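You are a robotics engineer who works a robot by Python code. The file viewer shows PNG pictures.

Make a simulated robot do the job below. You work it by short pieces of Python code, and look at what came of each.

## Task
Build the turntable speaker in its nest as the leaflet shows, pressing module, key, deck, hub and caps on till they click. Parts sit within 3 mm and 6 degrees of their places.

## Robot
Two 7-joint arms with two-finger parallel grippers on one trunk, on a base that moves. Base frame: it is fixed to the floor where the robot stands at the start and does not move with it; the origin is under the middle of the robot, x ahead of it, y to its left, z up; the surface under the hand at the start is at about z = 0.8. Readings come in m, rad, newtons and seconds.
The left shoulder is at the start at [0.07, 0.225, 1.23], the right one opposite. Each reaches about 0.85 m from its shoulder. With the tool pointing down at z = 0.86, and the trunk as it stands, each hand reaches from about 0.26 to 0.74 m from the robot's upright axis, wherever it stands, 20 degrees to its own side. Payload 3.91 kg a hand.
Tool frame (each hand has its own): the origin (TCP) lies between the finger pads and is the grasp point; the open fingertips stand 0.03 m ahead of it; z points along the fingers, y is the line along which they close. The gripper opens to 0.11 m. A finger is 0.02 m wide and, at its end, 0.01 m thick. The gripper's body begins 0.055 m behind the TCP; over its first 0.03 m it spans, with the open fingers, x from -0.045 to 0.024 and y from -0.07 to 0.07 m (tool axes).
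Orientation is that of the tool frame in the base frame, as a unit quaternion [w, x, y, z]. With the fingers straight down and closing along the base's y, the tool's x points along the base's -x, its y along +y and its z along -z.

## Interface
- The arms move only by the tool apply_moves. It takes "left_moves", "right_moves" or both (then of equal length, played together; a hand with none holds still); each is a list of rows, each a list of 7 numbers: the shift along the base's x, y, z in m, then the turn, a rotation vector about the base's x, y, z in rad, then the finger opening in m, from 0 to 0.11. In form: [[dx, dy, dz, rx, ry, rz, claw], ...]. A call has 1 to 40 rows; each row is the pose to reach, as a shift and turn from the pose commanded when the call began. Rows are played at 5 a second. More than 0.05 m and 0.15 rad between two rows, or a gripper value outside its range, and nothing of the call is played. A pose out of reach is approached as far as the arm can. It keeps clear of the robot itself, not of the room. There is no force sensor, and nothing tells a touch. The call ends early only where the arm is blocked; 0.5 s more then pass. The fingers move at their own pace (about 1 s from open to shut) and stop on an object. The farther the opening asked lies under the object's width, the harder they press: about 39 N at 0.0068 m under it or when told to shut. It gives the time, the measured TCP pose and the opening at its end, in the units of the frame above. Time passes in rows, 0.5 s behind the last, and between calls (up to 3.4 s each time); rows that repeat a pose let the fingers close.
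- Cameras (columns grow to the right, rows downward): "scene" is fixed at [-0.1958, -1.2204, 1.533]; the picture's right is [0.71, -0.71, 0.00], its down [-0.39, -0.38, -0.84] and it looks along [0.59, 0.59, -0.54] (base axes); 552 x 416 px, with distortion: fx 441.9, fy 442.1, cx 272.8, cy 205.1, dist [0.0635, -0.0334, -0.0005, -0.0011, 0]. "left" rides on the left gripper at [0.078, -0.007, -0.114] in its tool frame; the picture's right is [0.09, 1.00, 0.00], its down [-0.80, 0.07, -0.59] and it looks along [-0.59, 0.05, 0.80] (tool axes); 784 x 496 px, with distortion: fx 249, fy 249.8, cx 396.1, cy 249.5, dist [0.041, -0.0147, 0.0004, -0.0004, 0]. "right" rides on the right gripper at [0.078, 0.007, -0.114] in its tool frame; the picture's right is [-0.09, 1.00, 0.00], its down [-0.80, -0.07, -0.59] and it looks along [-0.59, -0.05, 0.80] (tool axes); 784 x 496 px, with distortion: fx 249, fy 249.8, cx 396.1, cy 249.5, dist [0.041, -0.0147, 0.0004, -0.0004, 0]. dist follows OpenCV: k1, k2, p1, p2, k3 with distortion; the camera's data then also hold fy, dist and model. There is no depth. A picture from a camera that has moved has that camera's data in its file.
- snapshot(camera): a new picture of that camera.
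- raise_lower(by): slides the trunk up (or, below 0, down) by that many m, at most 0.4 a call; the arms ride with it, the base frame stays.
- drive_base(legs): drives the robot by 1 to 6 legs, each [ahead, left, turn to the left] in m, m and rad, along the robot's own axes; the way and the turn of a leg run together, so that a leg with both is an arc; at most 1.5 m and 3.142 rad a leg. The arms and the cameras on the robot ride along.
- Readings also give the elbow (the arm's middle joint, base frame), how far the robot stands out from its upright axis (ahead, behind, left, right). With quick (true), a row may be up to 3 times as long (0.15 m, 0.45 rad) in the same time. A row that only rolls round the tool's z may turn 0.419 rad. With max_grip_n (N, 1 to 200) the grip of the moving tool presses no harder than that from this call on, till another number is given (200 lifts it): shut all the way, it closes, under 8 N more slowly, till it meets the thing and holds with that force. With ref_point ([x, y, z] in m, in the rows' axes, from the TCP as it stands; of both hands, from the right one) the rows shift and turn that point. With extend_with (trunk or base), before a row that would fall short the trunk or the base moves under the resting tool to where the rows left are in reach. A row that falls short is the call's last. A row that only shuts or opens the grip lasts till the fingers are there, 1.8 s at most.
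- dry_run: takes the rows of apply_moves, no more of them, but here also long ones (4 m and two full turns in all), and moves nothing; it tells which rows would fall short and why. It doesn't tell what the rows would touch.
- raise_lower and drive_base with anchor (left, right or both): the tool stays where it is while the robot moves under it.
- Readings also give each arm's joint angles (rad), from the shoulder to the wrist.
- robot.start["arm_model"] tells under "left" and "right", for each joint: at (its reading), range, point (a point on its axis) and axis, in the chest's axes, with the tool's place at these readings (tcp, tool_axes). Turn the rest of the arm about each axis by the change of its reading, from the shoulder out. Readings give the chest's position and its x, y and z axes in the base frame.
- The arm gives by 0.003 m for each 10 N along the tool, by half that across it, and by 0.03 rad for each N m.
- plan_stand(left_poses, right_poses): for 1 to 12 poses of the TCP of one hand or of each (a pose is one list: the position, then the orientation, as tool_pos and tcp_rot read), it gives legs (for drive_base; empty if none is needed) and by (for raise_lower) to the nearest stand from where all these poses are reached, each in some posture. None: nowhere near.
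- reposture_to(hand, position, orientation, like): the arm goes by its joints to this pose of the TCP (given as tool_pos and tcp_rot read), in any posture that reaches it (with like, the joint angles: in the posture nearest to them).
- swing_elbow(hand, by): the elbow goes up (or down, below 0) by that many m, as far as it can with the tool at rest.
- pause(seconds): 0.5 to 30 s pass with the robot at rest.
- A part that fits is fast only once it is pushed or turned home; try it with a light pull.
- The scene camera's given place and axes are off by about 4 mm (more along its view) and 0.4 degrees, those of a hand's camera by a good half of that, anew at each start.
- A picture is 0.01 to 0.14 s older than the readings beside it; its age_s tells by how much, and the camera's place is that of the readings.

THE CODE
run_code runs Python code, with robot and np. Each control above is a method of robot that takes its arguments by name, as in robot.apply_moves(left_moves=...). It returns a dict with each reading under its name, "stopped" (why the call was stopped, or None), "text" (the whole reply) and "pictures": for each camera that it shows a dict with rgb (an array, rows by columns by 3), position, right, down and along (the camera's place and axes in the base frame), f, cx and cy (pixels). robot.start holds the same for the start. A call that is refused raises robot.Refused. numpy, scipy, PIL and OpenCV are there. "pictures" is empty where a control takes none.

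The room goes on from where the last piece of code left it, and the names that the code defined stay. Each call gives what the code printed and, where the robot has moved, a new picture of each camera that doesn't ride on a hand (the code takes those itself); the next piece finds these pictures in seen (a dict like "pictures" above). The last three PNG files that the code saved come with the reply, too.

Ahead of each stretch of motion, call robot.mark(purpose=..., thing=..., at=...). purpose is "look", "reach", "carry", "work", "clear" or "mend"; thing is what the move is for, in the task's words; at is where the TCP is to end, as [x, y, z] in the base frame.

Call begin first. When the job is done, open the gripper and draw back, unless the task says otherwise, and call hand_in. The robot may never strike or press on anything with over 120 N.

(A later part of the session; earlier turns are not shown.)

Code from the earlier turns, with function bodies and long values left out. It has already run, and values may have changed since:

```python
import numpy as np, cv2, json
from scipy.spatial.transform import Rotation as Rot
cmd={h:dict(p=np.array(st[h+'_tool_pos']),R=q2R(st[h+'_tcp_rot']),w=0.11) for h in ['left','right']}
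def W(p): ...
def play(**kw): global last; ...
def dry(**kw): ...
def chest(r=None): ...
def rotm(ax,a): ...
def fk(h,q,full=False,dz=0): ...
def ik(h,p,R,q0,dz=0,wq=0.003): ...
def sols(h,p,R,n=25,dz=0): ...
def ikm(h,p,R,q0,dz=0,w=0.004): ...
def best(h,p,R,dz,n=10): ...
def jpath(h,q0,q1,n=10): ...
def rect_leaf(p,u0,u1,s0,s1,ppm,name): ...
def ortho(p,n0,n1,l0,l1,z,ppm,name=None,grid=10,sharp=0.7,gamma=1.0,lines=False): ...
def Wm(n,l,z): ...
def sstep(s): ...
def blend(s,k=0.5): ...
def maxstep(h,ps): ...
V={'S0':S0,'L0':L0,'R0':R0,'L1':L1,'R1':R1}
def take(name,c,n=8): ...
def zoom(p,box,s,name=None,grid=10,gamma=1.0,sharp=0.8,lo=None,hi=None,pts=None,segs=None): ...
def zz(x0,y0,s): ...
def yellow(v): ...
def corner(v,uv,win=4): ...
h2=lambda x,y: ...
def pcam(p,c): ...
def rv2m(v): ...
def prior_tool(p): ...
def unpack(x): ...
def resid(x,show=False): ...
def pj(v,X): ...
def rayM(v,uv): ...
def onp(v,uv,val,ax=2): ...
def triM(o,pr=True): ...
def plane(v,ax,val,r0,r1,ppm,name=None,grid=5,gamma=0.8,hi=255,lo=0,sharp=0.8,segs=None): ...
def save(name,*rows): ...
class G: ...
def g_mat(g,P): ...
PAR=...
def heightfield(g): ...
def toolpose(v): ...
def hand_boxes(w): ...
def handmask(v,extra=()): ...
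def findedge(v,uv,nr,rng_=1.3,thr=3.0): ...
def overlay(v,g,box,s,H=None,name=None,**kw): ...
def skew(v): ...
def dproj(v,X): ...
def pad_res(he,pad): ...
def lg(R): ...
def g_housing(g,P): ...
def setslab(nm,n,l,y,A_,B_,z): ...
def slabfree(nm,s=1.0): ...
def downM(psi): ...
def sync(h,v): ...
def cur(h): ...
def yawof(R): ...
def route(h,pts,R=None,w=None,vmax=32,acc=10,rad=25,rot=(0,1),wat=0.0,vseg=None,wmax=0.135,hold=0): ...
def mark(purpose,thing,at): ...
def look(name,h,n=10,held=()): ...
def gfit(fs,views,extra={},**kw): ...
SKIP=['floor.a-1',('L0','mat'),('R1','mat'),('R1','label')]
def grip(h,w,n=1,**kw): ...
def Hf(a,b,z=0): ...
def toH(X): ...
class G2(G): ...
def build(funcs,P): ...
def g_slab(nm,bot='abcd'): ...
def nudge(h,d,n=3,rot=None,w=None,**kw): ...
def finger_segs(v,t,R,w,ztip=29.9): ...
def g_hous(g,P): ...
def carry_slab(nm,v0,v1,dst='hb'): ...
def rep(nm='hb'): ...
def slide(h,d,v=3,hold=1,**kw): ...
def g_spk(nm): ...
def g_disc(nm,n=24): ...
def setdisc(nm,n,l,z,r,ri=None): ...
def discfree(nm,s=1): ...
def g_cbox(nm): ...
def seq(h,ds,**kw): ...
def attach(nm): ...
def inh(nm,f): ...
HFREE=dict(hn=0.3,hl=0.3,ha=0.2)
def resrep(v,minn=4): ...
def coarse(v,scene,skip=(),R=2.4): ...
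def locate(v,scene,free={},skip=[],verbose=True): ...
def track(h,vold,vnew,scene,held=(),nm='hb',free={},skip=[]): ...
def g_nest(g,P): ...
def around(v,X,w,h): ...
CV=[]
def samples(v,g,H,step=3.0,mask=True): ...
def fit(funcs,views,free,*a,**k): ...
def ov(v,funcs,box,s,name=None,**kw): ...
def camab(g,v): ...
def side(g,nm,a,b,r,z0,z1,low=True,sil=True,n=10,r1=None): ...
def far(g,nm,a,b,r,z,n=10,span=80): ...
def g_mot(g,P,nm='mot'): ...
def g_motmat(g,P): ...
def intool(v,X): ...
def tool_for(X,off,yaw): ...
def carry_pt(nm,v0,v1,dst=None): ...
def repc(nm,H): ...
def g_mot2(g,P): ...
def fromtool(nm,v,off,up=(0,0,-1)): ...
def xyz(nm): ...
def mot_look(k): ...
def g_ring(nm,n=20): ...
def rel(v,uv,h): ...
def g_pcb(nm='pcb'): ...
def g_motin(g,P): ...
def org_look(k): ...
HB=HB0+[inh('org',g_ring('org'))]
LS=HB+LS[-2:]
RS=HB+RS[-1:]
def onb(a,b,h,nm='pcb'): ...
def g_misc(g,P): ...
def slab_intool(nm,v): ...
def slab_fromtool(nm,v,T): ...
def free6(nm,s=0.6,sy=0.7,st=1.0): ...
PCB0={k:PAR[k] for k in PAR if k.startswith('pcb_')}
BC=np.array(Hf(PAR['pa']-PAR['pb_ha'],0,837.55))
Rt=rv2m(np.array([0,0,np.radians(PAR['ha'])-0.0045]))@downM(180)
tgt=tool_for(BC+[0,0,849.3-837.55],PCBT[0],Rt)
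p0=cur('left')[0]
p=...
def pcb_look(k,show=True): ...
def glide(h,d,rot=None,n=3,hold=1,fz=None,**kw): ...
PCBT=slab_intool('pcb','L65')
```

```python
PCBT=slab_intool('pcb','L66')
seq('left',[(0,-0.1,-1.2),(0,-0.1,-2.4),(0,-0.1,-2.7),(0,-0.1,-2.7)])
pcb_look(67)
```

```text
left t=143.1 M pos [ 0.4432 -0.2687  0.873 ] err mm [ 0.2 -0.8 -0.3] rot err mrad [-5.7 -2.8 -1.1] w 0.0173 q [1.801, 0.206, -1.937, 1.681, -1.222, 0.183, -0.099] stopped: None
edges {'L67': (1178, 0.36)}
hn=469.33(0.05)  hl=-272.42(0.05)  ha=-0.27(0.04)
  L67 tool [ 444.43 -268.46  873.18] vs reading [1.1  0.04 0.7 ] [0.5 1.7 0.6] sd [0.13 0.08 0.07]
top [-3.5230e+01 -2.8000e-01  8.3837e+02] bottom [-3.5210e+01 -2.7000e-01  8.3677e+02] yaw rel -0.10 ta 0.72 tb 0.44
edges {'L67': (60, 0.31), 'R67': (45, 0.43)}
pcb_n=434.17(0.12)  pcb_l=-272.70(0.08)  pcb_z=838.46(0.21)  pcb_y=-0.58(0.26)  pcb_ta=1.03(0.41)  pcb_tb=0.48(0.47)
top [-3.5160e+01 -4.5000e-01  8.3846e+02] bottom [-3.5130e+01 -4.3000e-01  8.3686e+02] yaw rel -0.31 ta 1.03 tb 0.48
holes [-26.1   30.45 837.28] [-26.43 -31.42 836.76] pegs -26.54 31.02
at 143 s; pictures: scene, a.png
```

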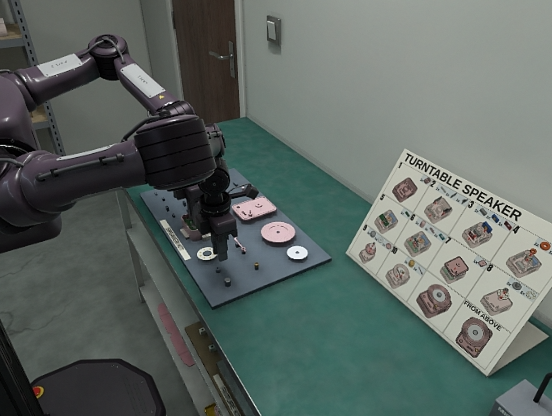

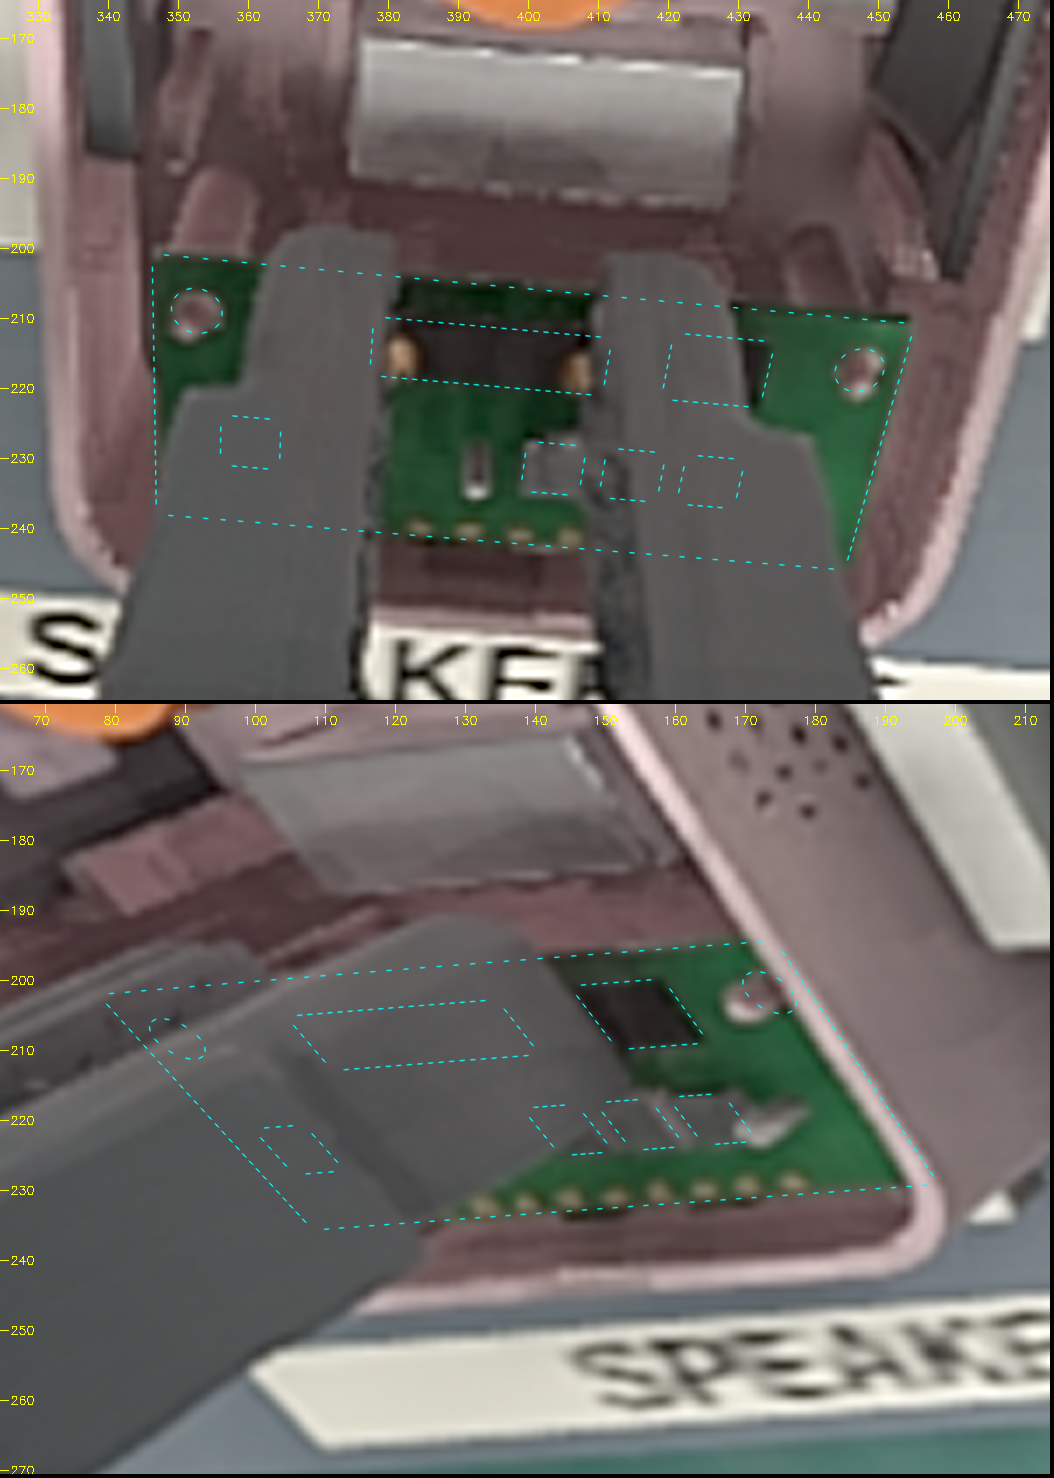

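```python
nudge('left',[-0.1,0.25,-0.6],2)
mark('clear','main board',[444,-268.5,895])
grip('left',24)
look('L68','left'); locate('L68',HB,HFREE); look('R68','right'); locate('R68',RS,verbose=False)
PAR.update(pcb_z=837.6,pcb_ta=0,pcb_tb=0)
fit([g_pcb()],['L68','R68'],free6('pcb',0.5,0.5,0.7),pose_free=[],rngs=(2,1.5,1,0.9),occl=HB+[g_pcb()],thr=2.5,skip=['pcb_hole']); rep('pcb')
save('a.png',[ov('L68',[g_pcb()],(325,165,475,265),7,gamma=0.7)],[ov('R68',[g_pcb()],around('R68',xyz('pcb'),150,110),7,gamma=0.7)])
K=[645,-158.5,824]
save('b.png',[zoom(V[v],around(v,K,44,44),11,gamma=0.8) for v in ['L54','L60']],[zoom(V[v],around(v,K,44,44),11,gamma=0.8) for v in ['L47','L39']])
```

```text
left t=143.6 M pos [ 0.443  -0.2687  0.8729] err mm [ 0.2 -1.1  0.2] rot err mrad [-7.7 -3.1 -1.1] w 0.0173 q [1.801, 0.208, -1.937, 1.682, -1.222, 0.182, -0.098] stopped: None
left t=144.3 M pos [ 0.4431 -0.2692  0.8729] err mm [ 0.3 -1.5  0.2] rot err mrad [-5.4 -4.8 -1.1] w 0.0241 q [1.801, 0.204, -1.937, 1.681, -1.223, 0.183, -0.099] stopped: None
edges {'L68': (1204, 0.37)}
hn=469.35(0.05)  hl=-272.33(0.05)  ha=-0.29(0.04)
  L68 tool [ 443.79 -268.51  872.94] vs reading [ 0.37 -0.02 -0.1 ] [ 1.2  2.5 -0.2] sd [0.13 0.08 0.06]
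edges {'L68': (62, 0.37), 'R68': (28, 0.28)}
pcb_n=433.97(0.14)  pcb_l=-271.65(0.09)  pcb_z=838.06(0.23)  pcb_y=-0.14(0.29)  pcb_ta=0.57(0.42)  pcb_tb=0.20(0.49)
top [-3.5380e+01  5.0000e-01  8.3806e+02] bottom [-3.5370e+01  5.1000e-01  8.3646e+02] yaw rel 0.16 ta 0.57 tb 0.20
at 144 s; pictures: scene, a.png, b.png
```

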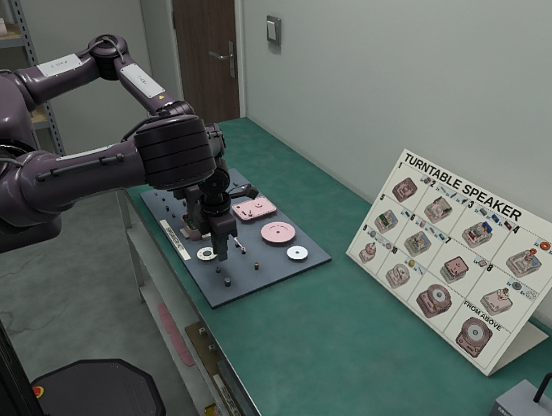

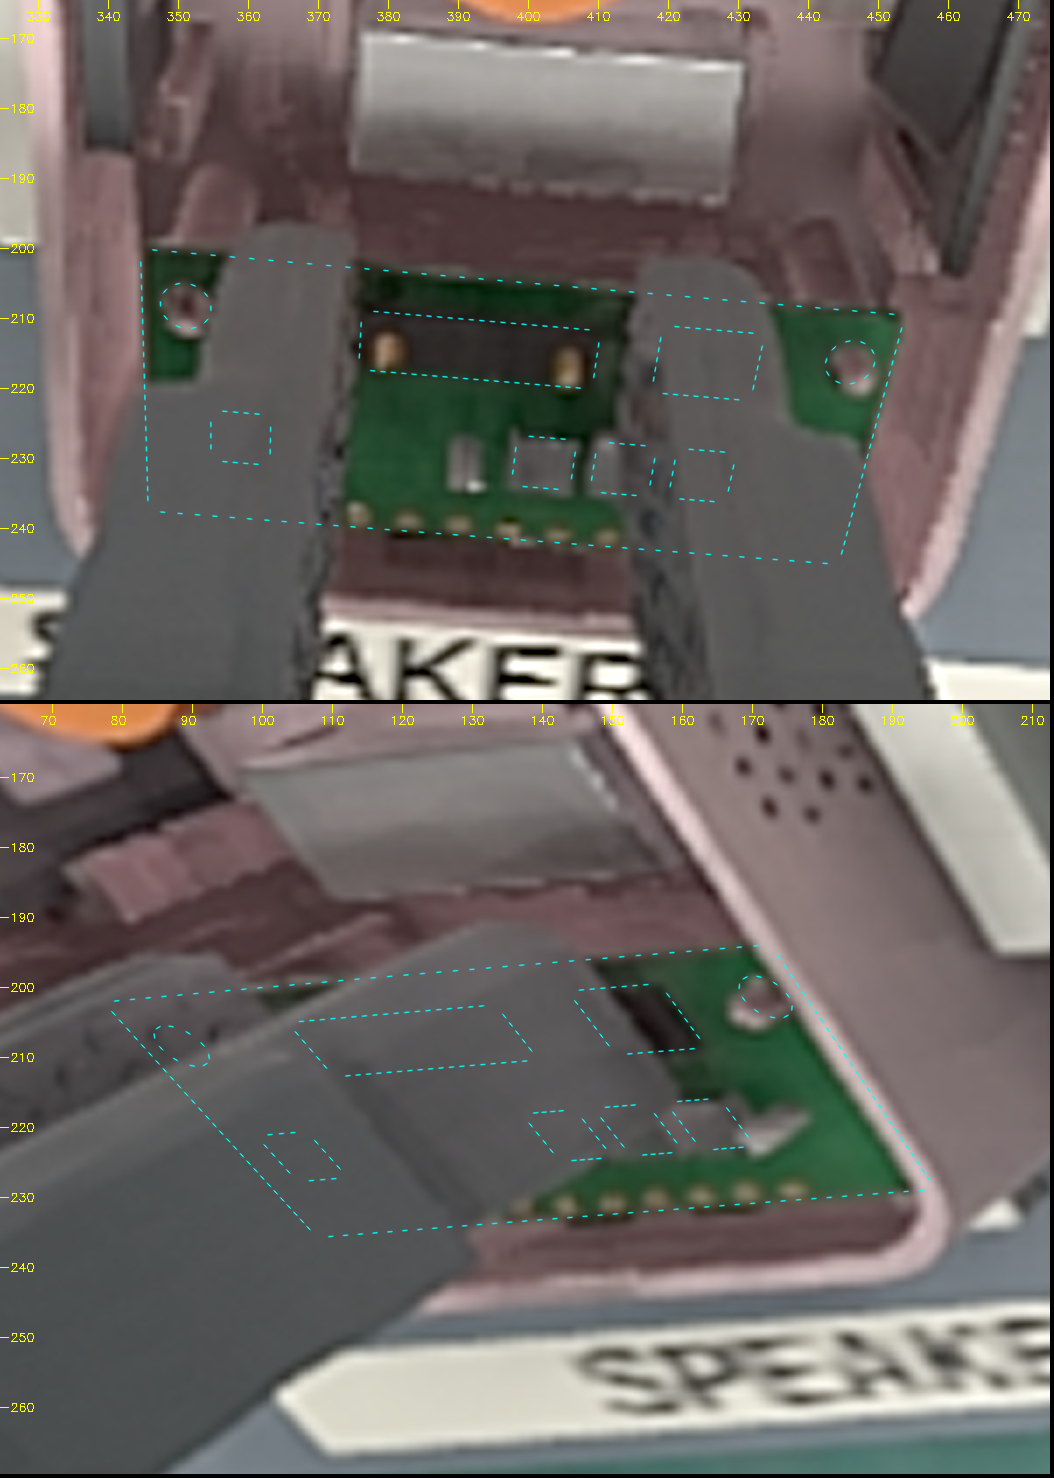

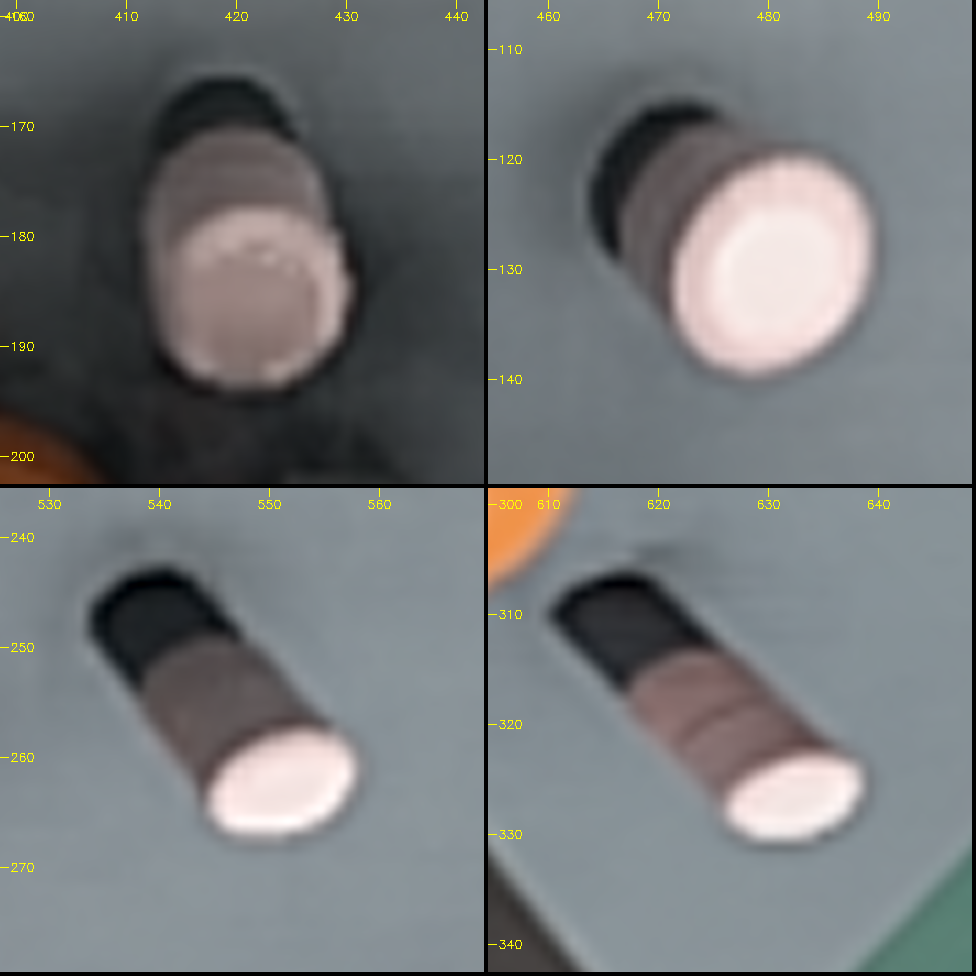

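```python
def g_cylp(nm,n=16):
    def f(g,P):
        z=P[nm+'_z']; g.frame(P[nm+'_n'],P[nm+'_l'],0,P.get(nm+'_ta',0),P.get(nm+'_tb',0),z)
        g.cyl(nm+'_top',0,0,P[nm+'_r'],z,P.get(nm+'_ri'),n=n); side(g,nm,0,0,P[nm+'_r'],z-P[nm+'_H'],z,n=8)
    return f
setdisc('key',645,-158.4,829,4.5); PAR['key_H']=10.5
vs=['L47','L48','L38','L39','L54','L55','L60','L61','L62']
fit([g_cylp('key')],vs,dict(discfree('key'),key_H=1),pose_free=[],rngs=(2,1.5,1,1),occl=False)
save('a.png',[ov(v,[g_cylp('key')],around(v,K,44,44),8,gamma=0.8) for v in ['L54','L60','L62']],[ov(v,[g_cylp('key')],around(v,K,44,44),8,gamma=0.8) for v in ['L47','L39','L38']])
Km=[650,-45,818]; Ks=[622,-5,815]
save('b.png',[zoom(V[v],around(v,Km,70,50),8,gamma=0.8) for v in ['L54','L60']],[zoom(V[v],around(v,Km,70,50),8,gamma=0.8) for v in ['L47','L62']])
save('c.png',[zoom(V[v],around(v,Ks,66,86),8,gamma=1.2) for v in ['L54','L60']],[zoom(V[v],around(v,Ks,66,76),8,gamma=1) for v in ['L47','L62']])
```

```text
edges {'L47': (30, 0.22), 'L48': (30, 0.17), 'L54': (27, 0.19), 'L55': (28, 0.31), 'L60': (19, 0.72), 'L61': (22, 0.89), 'L62': (27, 0.77)}
key_n=644.56(0.03)  key_l=-158.33(0.04)  key_z=828.45(0.09)  key_r=4.35(0.02)  key_H=10.77(0.13)
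at 144 s; pictures: a.png, b.png, c.png
```

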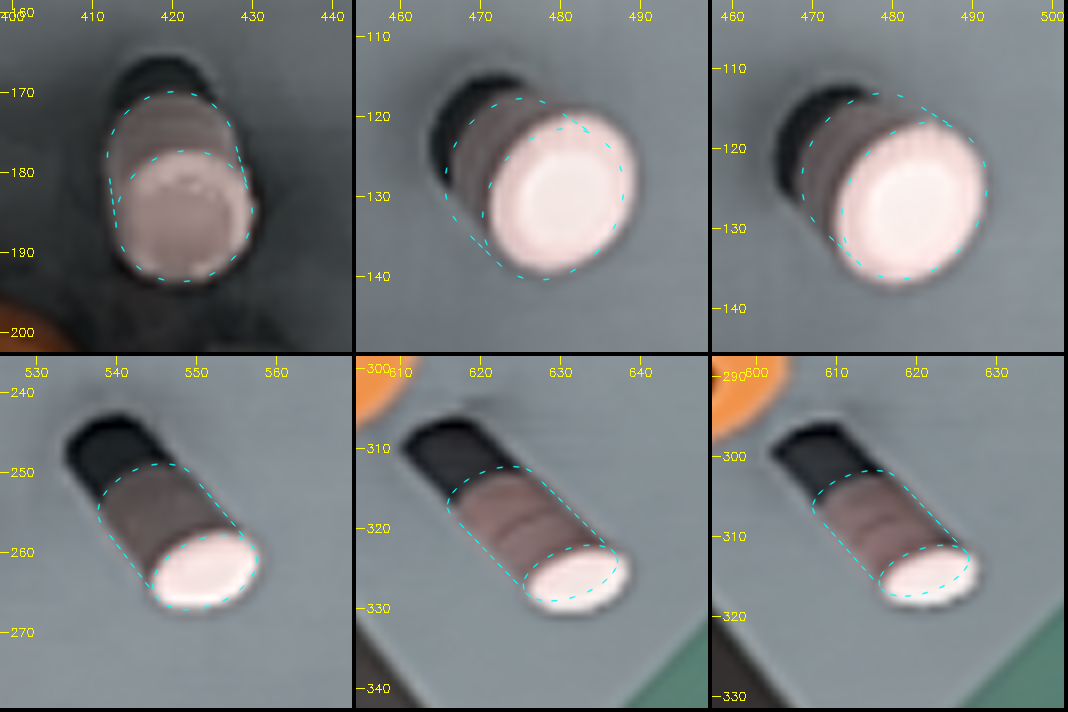

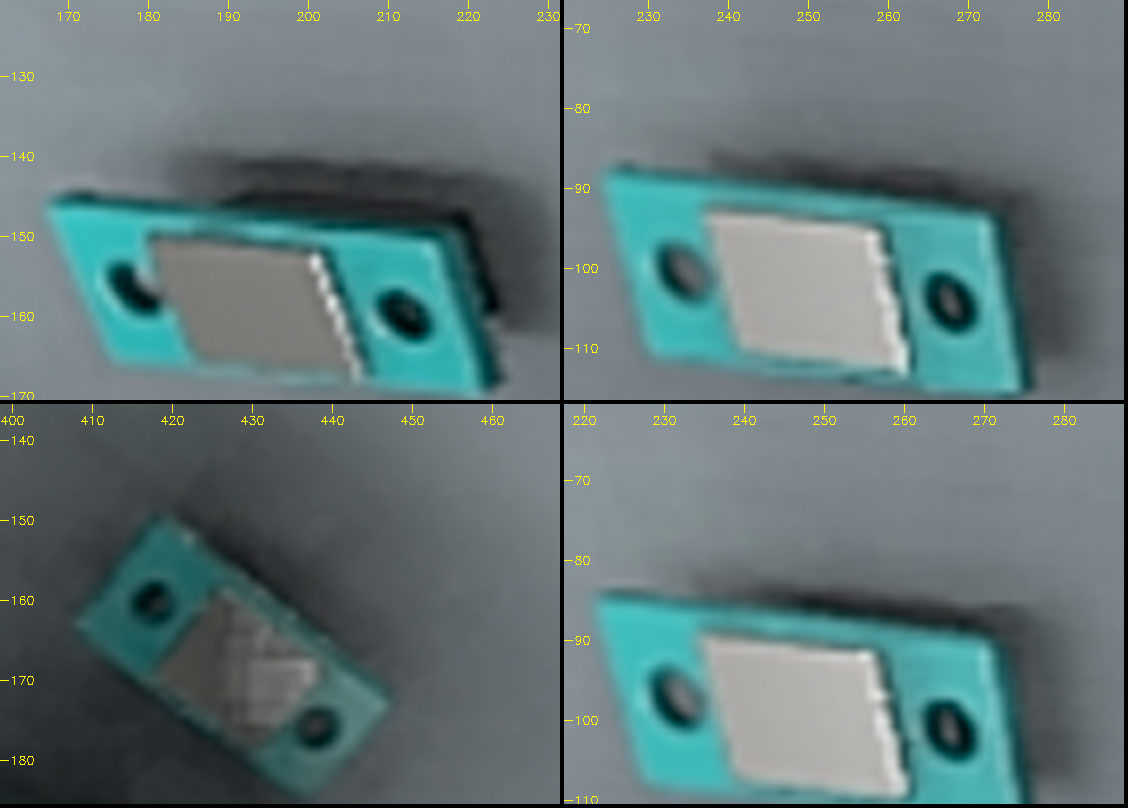

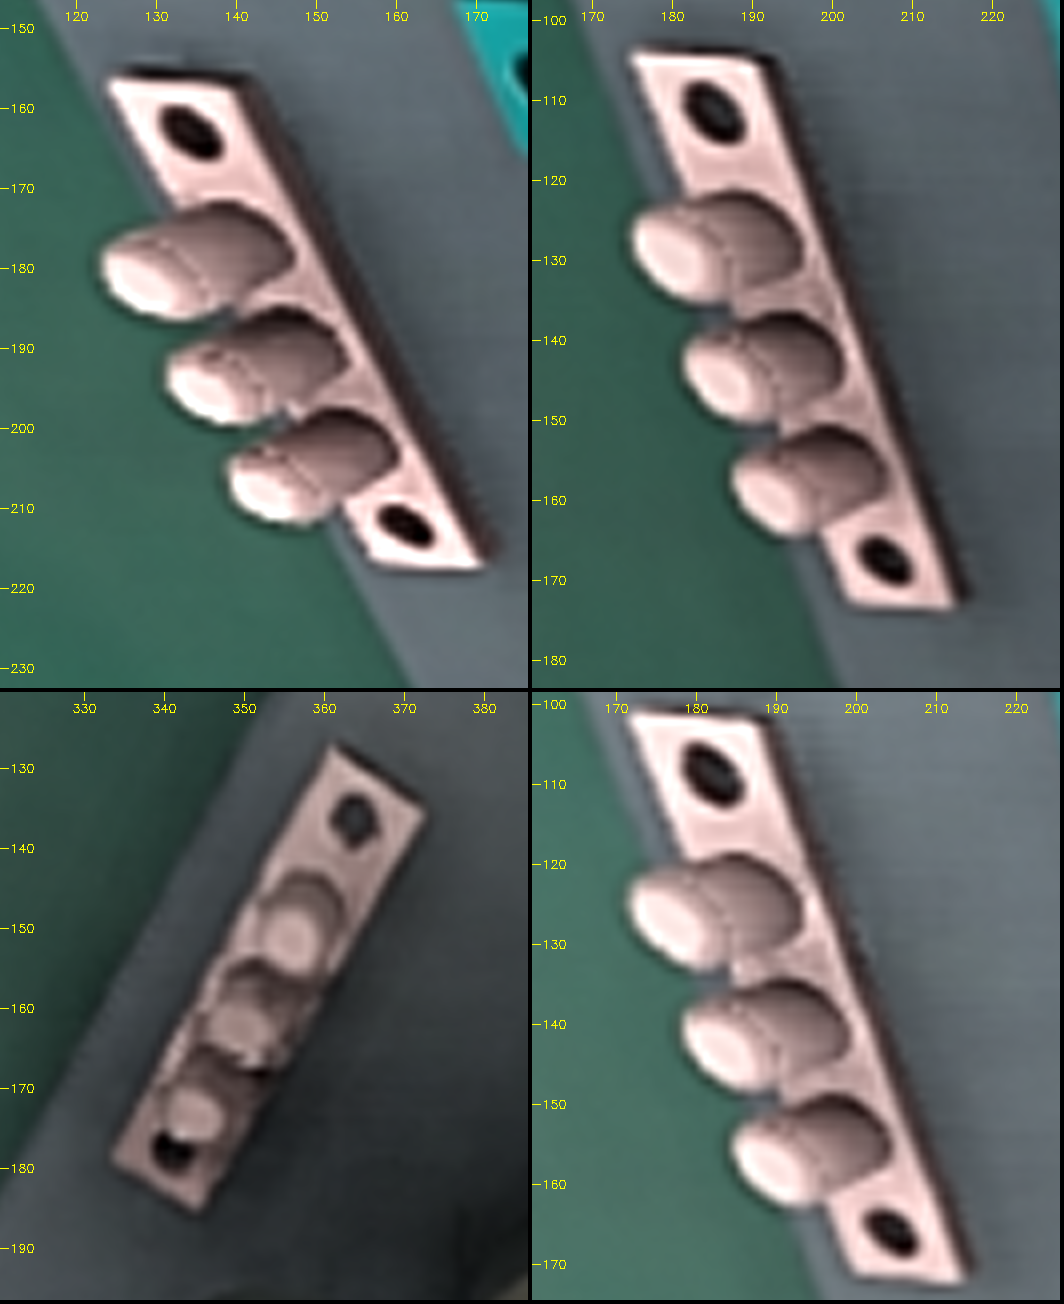

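```python
print('module'); m1=triM({'L47':(417.3,160.3),'L54':(178.6,156.3),'L60':(234.3,100.7),'L38':(731.7,178.7)}); m2=triM({'L47':(438,175.7),'L54':(211.8,159.7),'L60':(267.7,104.3),'L38':(711,203)})
print([onp('L60',uv,m1[2]) for uv in [(224.3,88),(272.5,93.5),(230,110.7)]])
print([onp('L60',uv,m1[2]+1.5) for uv in [(237.3,92.3),(258,95),(241.5,110),(261.5,113)]])
print('strip'); s1=triM({'L47':(363.7,136.3),'L54':(134.3,163),'L60':(185.3,111.5)}); s2=triM({'L47':(341,178),'L54':(161.3,212.3),'L60':(206.7,167.3),'L38':(699.8,114.3)})
print([onp('L60',uv,s1[2]) for uv in [(174.7,104),(190,105),(215.5,173.3),(202.3,172.7)]])
for a,b,c in [((355.7,151.7),(128,181.3),(179.7,129)),((349.3,162.5),(136,195),(186,145)),((344,173.5),(143.5,207.7),(192,159.3))]: triM({'L47':a,'L54':b,'L60':c})
```

```text
module
[645.4 -35.6 821. ] {'L47': [0.5, -0.0], 'L54': [-1.9, -0.3], 'L60': [1.2, 0.6], 'L38': [-0.5, -0.3]}
[645.4 -51.8 821.3] {'L47': [0.9, 0.4], 'L54': [-1.0, -0.2], 'L60': [1.3, 0.8], 'L38': [0.6, -1.0]}
[array([650.58, -31.9 , 821.05]), array([650.6 , -54.49, 821.05]), array([640.92, -31.62, 821.05])]
[array([649.59, -38.38, 822.55]), array([649.45, -47.99, 822.55]), array([642.09, -38.24, 822.55]), array([641.73, -47.83, 822.55])]
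strip
[636.1  -3.2 811.7] {'L47': [-0.0, -0.2], 'L54': [-1.6, -0.3], 'L60': [1.7, 0.7]}
[606.4  -3.9 812.1] {'L47': [0.1, -0.3], 'L54': [-1.6, -0.0], 'L60': [1.4, 0.5], 'L38': [-0.3, 0.1]}
[array([639.54,   1.63, 811.71]), array([639.84,  -6.19, 811.71]), array([603.09,  -6.95, 811.71]), array([602.7 ,   0.91, 811.71])]
[629.   -3.3 820.4] {'L47': [0.3, -1.0], 'L54': [-1.7, 0.2], 'L60': [2.0, 1.1]}
[621.2  -3.2 820.2] {'L47': [0.0, -0.6], 'L54': [-1.7, 0.2], 'L60': [1.9, 0.6]}
[613.7  -3.8 820.6] {'L47': [0.0, -0.5], 'L54': [-1.7, 0.2], 'L60': [1.9, 0.5]}
at 144 s; pictures: none, as the robot has not moved
```

```python
def g_mod(nm='mod'):
    def f(g,P):
        z=P[nm+'_z']; g.frame(P[nm+'_n'],P[nm+'_l'],P[nm+'_y'],P.get(nm+'_ta',0),P.get(nm+'_tb',0),z)
        A,B=P['md_A']/2,P['md_B']/2
        g.rect(nm+'_top',-A,A,-B,B,z); g.sol.append((nm,[g.T(a,b,z) for a,b in ((-A,-B),(A,-B),(A,B),(-A,B))],None))
        for s_ in (1,-1): g.arc(nm+'_hole%+d'%s_,0,s_*P['md_hb'],z,P['md_hr'],n=10)
        a,b,h=P['md_cA'],P['md_cB'],P['md_ch']
        g.rect(nm+'_can',-a,a,-b,b,z+h); g.sol.append((nm+'can',[g.T(x,y,z+h) for x,y in ((-a,-b),(a,-b),(a,b),(-a,b))],None))
    return f
def g_strip(nm='str'):
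    def f(g,P):
        z=P[nm+'_z']; g.frame(P[nm+'_n'],P[nm+'_l'],P[nm+'_y'],P.get(nm+'_ta',0),P.get(nm+'_tb',0),z)
        A,B=P['st_A']/2,P['st_B']/2
        g.rect(nm+'_top',-A,A,-B,B,z); g.sol.append((nm,[g.T(a,b,z) for a,b in ((-A,-B),(A,-B),(A,B),(-A,B))],None))
        for s_ in (1,-1): g.arc(nm+'_hole%+d'%s_,0,s_*P['st_hb'],z,P['st_hr'],n=10)
        for i in (-1,0,1):
            b=i*P['st_p']; side(g,nm+'_k',0,b,P['st_r'],z,z+P['st_h']-1,n=6); far(g,nm+'_kt',0,b,P['st_r']-0.4,z+P['st_h']-0.3,n=5,span=55)
            g.cyl(nm+'_k',0,b,P['st_r']-0.3,z+P['st_h']-0.5,edge=False)
    return f
PAR.update(mod_n=645.5,mod_l=-43.7,mod_z=821.1,mod_y=0,md_A=9.8,md_B=22.8,md_hb=8.1,md_hr=1.5,md_cA=3.9,md_cB=4.85,md_ch=1.4)
PAR.update(str_n=621.25,str_l=-3.5,str_z=811.8,str_y=-89,st_A=7.9,st_B=36.8,st_hb=15,st_hr=1.55,st_p=7.68,st_r=3.1,st_h=8.8)
PCBH={k:PAR[k] for k in PAR if k.startswith('pcb_')}
for k,v in PCB0.items(): PAR[k.replace('pcb_','pc0_')]=v
PAR.update(mo0_n=613.83,mo0_l=-42.09,mo0_z=835.78,or0_n=617.83,or0_l=-145.84,or0_z=814.56,or0_r=11.39,or0_ri=4.36,or0_H=5.0)
def g_mo0(g,P): g_mot(g,P,'mo0')
sc=[g_hous,g_nest,g_mat,g_pcb('pc0'),g_mo0,g_ring('or0'),g_cylp('key'),g_mod(),g_strip()]+LS[-2:]
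vs=['L28','L33','L38','L39','L47','L54','L60','L61']
sk=SKIP+[(v,'mo0') for v in ['L54','L60','L61']]+[(v,'or0') for v in ['L60','L61']]+[('L47','mo0_body')]
# first move each view onto the new parts roughly
for v,d in [('L54',None),('L60',None),('L61',None)]:
    CV[:]=[v]; print(v,coarse(v,[g_pcb('pc0'),g_cylp('key'),g_mod(),g_strip(),g_mat]))
fr={k:0.8 for k in PAR if k.startswith(('md_','st_','mod_','str_','key_','mo0_','or0_n','or0_l','or0_z','pc0_n','pc0_l','pc0_z','pc0_y','pb_'))}
fr.update(mtn=0.5,mtA=0.5,mtl=0.5,mtB=0.5,mta=0.1)
MAT0={k:PAR[k] for k in ['mtn','mtA','mtl','mtB','mta']}
fit(sc,vs,fr,rngs=(1.8,1.4,1.1,1,0.9),skip=sk,verbose=2)
```

```text
L54 [0.3 0.3 0.6]
L60 [-3.00000000e-01 -1.33226763e-15 -9.00000000e-01]
L61 [-3.00000000e-01 -1.33226763e-15 -9.00000000e-01]
edges {'L28': (755, 0.25), 'L33': (622, 0.21), 'L38': (412, 0.24), 'L39': (390, 0.25), 'L47': (333, 0.27), 'L54': (380, 0.24), 'L60': (326, 0.22), 'L61': (341, 0.19)}
pb_A=28.30(0.06)  pb_B=69.60(0.09)  pb_ha=8.83(0.05)  pb_hb=30.87(0.04)  pb_hr=2.29(0.03)  pb_sa=8.34(0.04)  pb_sb=3.90(0.07)  pb_sA=3.03(0.03)  pb_sB=10.83(0.05)  pb_sh=2.49(0.09)  pb_ca=7.90(0.05)  pb_cb=-17.40(0.12)  pb_cA=3.54(0.04)  pb_ch=0.79(0.17)  pb_wa=-3.35(0.06)  pb_wb=25.48(0.10)  pb_wA=2.80(0.04)  pb_wh=2.23(0.15)  pb_pa=-3.40(0.05)  pb_pb=-10.92(0.08)  pb_pp=7.64(0.04)  pb_pA=2.87(0.02)  pb_ph=2.44(0.11)  pb_cB=4.73(0.05)  key_n=644.77(0.09)  key_l=-158.06(0.11)  key_z=829.54(0.17)  key_r=4.32(0.02)  key_H=10.73(0.17)  mod_n=645.19(0.08)  mod_l=-43.43(0.07)  mod_z=821.92(0.07)  mod_y=0.00(0.15)  md_A=9.78(0.06)  md_B=22.63(0.07)  md_hb=7.97(0.03)  md_hr=1.55(0.02)  md_cA=3.72(0.04)  md_cB=5.11(0.04)  md_ch=1.48(0.07)  str_n=621.06(0.08)  str_l=-3.45(0.08)  str_z=812.99(0.07)  str_y=-88.99(0.08)  st_A=7.90(0.05)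  st_B=36.68(0.08)  st_hb=14.96(0.03)  st_hr=1.78(0.02)  st_p=7.69(0.02)  st_r=2.78(0.02)  st_h=8.67(0.05)  pc0_n=579.71(0.05)  pc0_l=-122.87(0.07)  pc0_z=820.71(0.08)  pc0_y=-0.23(0.05)  mo0_n=613.60(0.07)  mo0_l=-41.86(0.07)  mo0_z=836.35(0.08)  or0_n=617.64(0.06)  or0_l=-145.64(0.09)  or0_z=815.21(0.11)  mtn=529.86(0.12)  mtA=163.73(0.11)  mtl=-272.65(0.36)  mtB=278.98(0.36)  mta=-0.22(0.03)
  L28 tool [509.47 -40.92 872.41] vs reading [-0.29 -0.61  0.12] [ 1.7  0.6 -1.4] sd [0.13 0.08 0.13]
  L33 tool [508.74 -39.87 860.18] vs reading [ 0.12 -1.22  0.44] [ 1.7 -0.1 -1.2] sd [0.13 0.08 0.13]
  L38 tool [434.16 -68.61 867.55] vs reading [ 0.44 -0.36 -0.72] [-0.4 -0.3 -0.7] sd [0.16 0.18 0.19]
  L39 tool [437.29 -72.7  859.61] vs reading [ 0.58 -0.72 -0.15] [-0.2 -0.7 -0.8] sd [0.16 0.18 0.18]
  L47 tool [612.69 -41.4  861.7 ] vs reading [ 0.71 -0.02 -0.26] [ 0.2 -0.3 -0.6] sd [0.19 0.16 0.17]
  L54 tool [ 618.   -146.41  842.58] vs reading [ 0.2  -0.38 -0.09] [ 2.  -0.4 -0.4] sd [0.16 0.16 0.14]
  L60 tool [ 592.46 -119.3   856.9 ] vs reading [ 0.73 -0.66 -0.8 ] [ 1.1 -1.2 -0.4] sd [0.17 0.15 0.13]
  L61 tool [ 589.97 -118.28  855.41] vs reading [1.01 0.06 0.14] [ 1.4 -1.2 -0.5] sd [0.17 0.14 0.12]
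at 144 s; pictures: none, as the robot has not moved
```

```python
PAR.update(MAT0)
attach('pcb'); g_pcbin=inh('pcb',g_pcb())
FS=[g_cylp('key'),g_mod(),g_strip()]
sync('left','L68'); p0=cur('left')[0]
tgt=xyz('key')+[0,0.2,-4.0+32.2]; print(tgt)
p=route('left',[[p0[0],p0[1],893],[490,-215,897],[tgt[0],tgt[1],888],tgt],180,w=18,wat=0.2,rad=[12,40,20],vseg=[14,30,36,10],hold=2)
mark('reach','power key',tgt); play(left=p)
look('L69','left'); CV[:]=['L69']; print(coarse('L69',FS+[g_mat])); fit(FS+[g_mat],['L69'],{},skip=SKIP)
print(intool('L69',xyz('key')))
save('a.png',[zoom(V['L69'],(0,0,784,330),1.6,grid=50)],[ov('L69',FS,(350,175,440,245),9,gamma=0.7)])
```

```text
[ 644.76597133 -157.85559002  857.73716403]
left t=148.0 M pos [ 0.6452 -0.1573  0.857 ] err mm [ 0.5  0.6 -0.7] rot err mrad [-3.4 -4.5 -0.6] w 0.0183 q [1.689, 0.01, -2.258, 0.7, -1.169, 0.586, -0.803] stopped: None
[-9.00000000e-01 -6.00000000e-01 -1.33226763e-15]
edges {'L69': (223, 0.29)}
  L69 tool [ 645.1  -157.76  856.75] vs reading [-0.82 -1.02  0.11] [ 0.9 -0.1 -0.8] sd [0.17 0.16 0.17]
[-0.45  0.25 27.22]
at 148 s; pictures: scene, a.png
```

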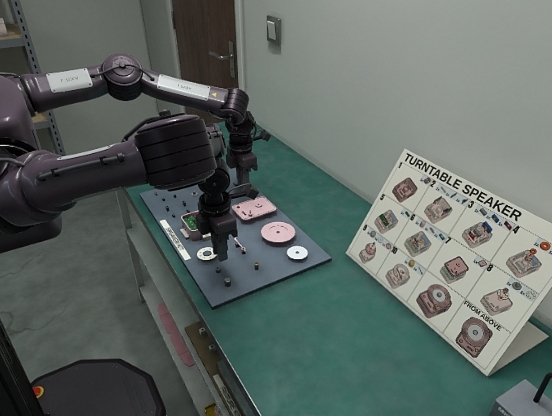

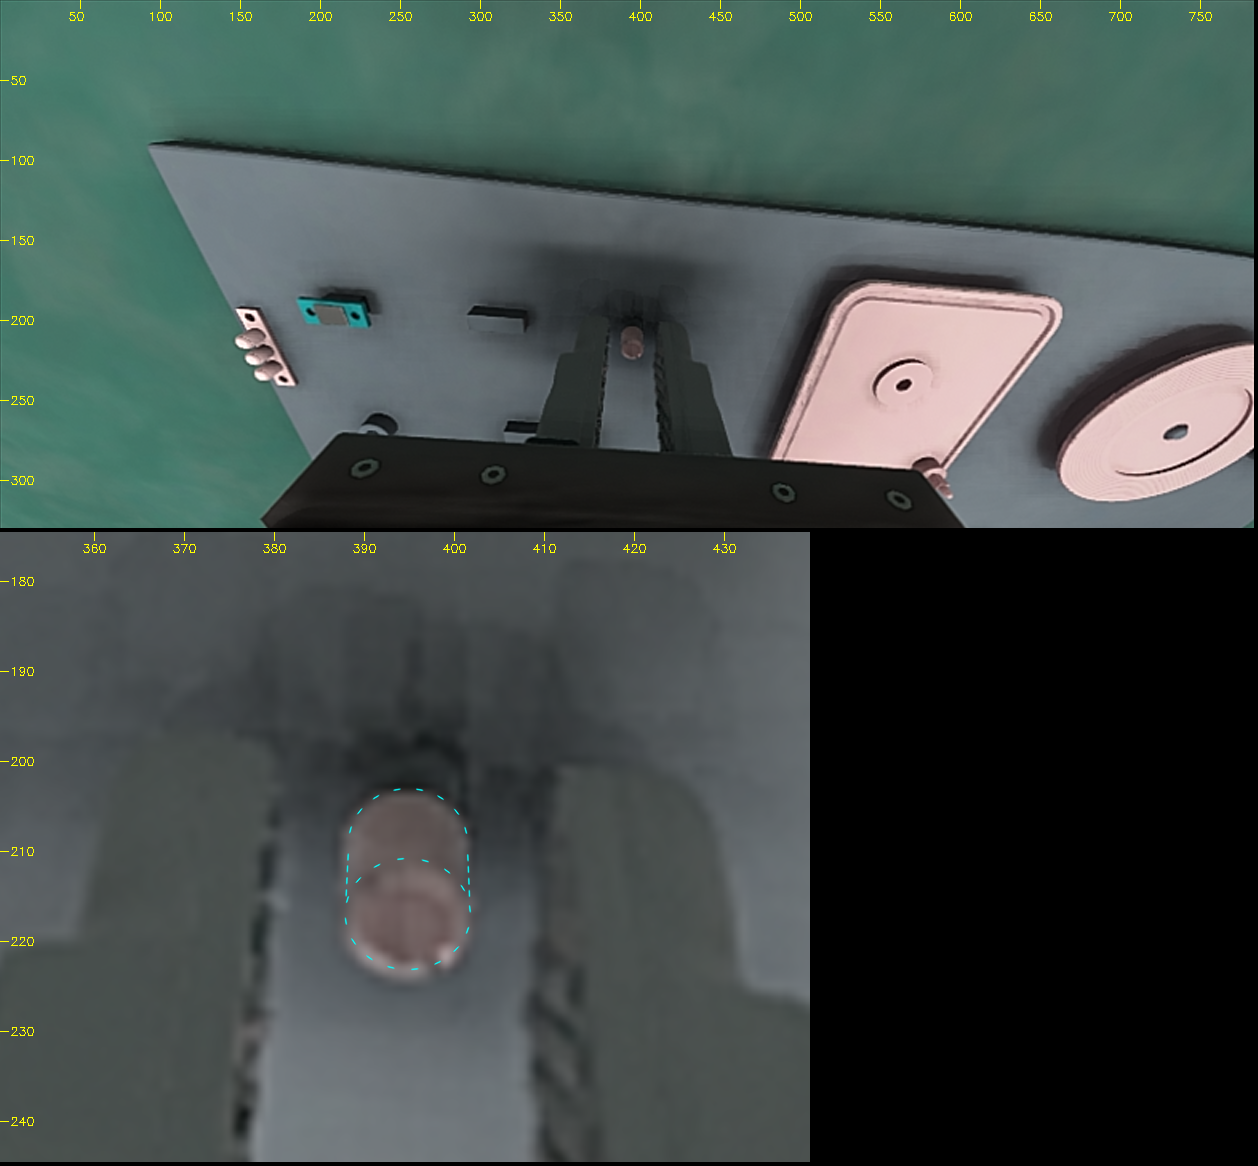

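```python
nudge('left',[0,0,0.5],1)
grip('left',0,max_grip_n=25)
look('L70','left'); CV[:]=['L70']; print(coarse('L70',FS[1:]+[g_mat])); fit(FS[1:]+[g_mat],['L70'],{},skip=SKIP)
print(intool('L70',xyz('key')))
save('a.png',[ov('L70',FS,(370,190,420,235),12,gamma=0.7),zoom(V['L70'],(370,190,420,235),12,gamma=0.7,hi=160)])
```

```text
left t=148.3 M pos [ 0.6453 -0.1572  0.857 ] err mm [ 0.5  0.7 -1.2] rot err mrad [-3.4 -4.5 -0.6] w 0.0183 q [1.689, 0.01, -2.26, 0.7, -1.171, 0.586, -0.803] stopped: None
left t=149.3 M pos [ 0.6443 -0.1573  0.8577] err mm [-0.5  0.5 -0.5] rot err mrad [ 2.2 -1.7 -0.6] w 0.0074 q [1.689, 0.005, -2.264, 0.695, -1.175, 0.593, -0.806] stopped: None
[ 0.3  0.9 -1.8]
edges {'L70': (208, 0.25)}
  L70 tool [ 644.72 -157.31  856.93] vs reading [ 0.48  0.12 -1.12] [-0.1 -0.3 -1.2] sd [0.17 0.21 0.29]
[2.000e-02 7.800e-01 2.739e+01]
at 149 s; pictures: scene, a.png
```

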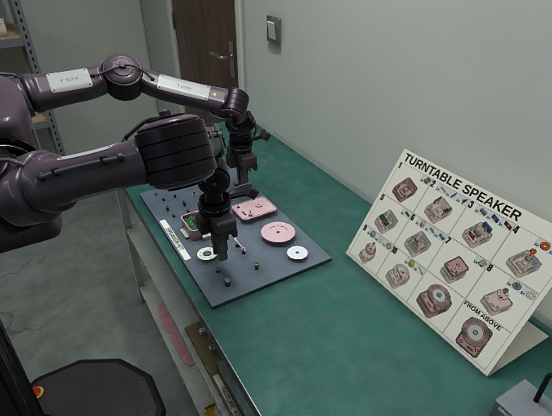

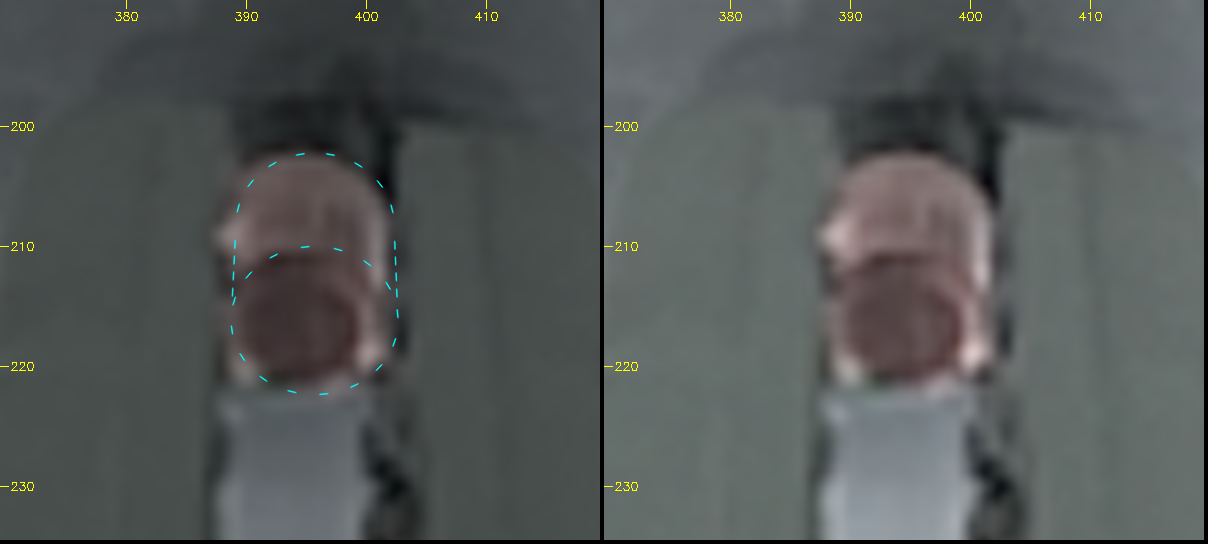

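```python
KEYT=np.array([0.0,0.15,27.6])
stem=onb(PAR['pb_wa'],PAR['pb_wb'],5.3); print(stem,toH(stem))
tgt=tool_for([stem[0],stem[1],847.0+10.75],KEYT,180); print(tgt)
p0=cur('left')[0]
mark('carry','power key',tgt-[0,0,6])
p=route('left',[[p0[0],p0[1],893],[tgt[0],tgt[1],897],tgt],180,rad=[22,9],vseg=[14,36,7],hold=2)
play(left=p)
HP=HB+[g_pcbin]
def refit_pcb(vs,held):
    old={v:V[v].get('held',()) for v in vs}
    for v in vs:
        if v[0]=='L': V[v]['held']=held
    fit([g_pcb()],vs,free6('pcb',0.3,0.3,0.3),pose_free=[],rngs=(1.5,1,0.9),occl=HB+[g_pcb()],thr=2.5,skip=['pcb_hole']); rep('pcb'); attach('pcb')
    for v in vs: V[v]['held']=old[v]
def key_look(k):
    L,R='L%d'%k,'R%d'%k; held=[(-5,5,-5,5,26,39)]
    look(L,'left',held=held); locate(L,HB,HFREE); V[L]['held']=()
    look(R,'right'); locate(R,RS,verbose=False)
    refit_pcb([L,R],held)
    fromtool('key',L,KEYT); repc('key',10.75); print('stem',np.round(toH(onb(PAR['pb_wa'],PAR['pb_wb'],5.3)),2))
    sc=[g_pcb(),g_cylp('key')]
    save('a.png',[ov(L,sc,(365,175,505,265),7.5,gamma=0.7)],[ov(R,sc,around(R,xyz('pcb')+[0,10,3],140,90),7.5,gamma=0.7)])
key_look(71)
```

```text
[ 430.62882164 -246.18046231  843.41822062] [-38.84909977  25.9530631  843.41822062]
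[ 430.62882164 -246.03046231  885.35      ]
left t=152.8 M pos [ 0.4299 -0.2455  0.8857] err mm [-0.7  0.5  0.4] rot err mrad [ 2.2 -1.7 -0.6] w 0.0074 q [1.866, 0.274, -1.97, 1.796, -1.199, 0.201, -0.073] stopped: None
edges {'L71': (1241, 0.41)}
hn=469.37(0.07)  hl=-272.24(0.06)  ha=-0.24(0.04)
  L71 tool [ 430.62 -245.99  885.34] vs reading [ 0.37 -0.81  0.23] [0.  0.9 0.4] sd [0.15 0.1  0.06]
edges {'L71': (127, 0.47), 'R71': (126, 0.62)}
pcb_n=434.04(0.05)  pcb_l=-271.59(0.05)  pcb_z=838.24(0.07)  pcb_y=-0.67(0.14)  pcb_ta=0.27(0.24)  pcb_tb=0.08(0.17)
top [-3.5330e+01  5.0000e-01  8.3824e+02] bottom [-3.5330e+01  5.0000e-01  8.3664e+02] yaw rel -0.42 ta 0.27 tb 0.08
top [-38.87  25.96 857.74] bottom [-38.87  25.97 846.99] ta -0.01 tb 0.05
stem [-38.52  26.   843.56]
at 153 s; pictures: scene, a.png
```

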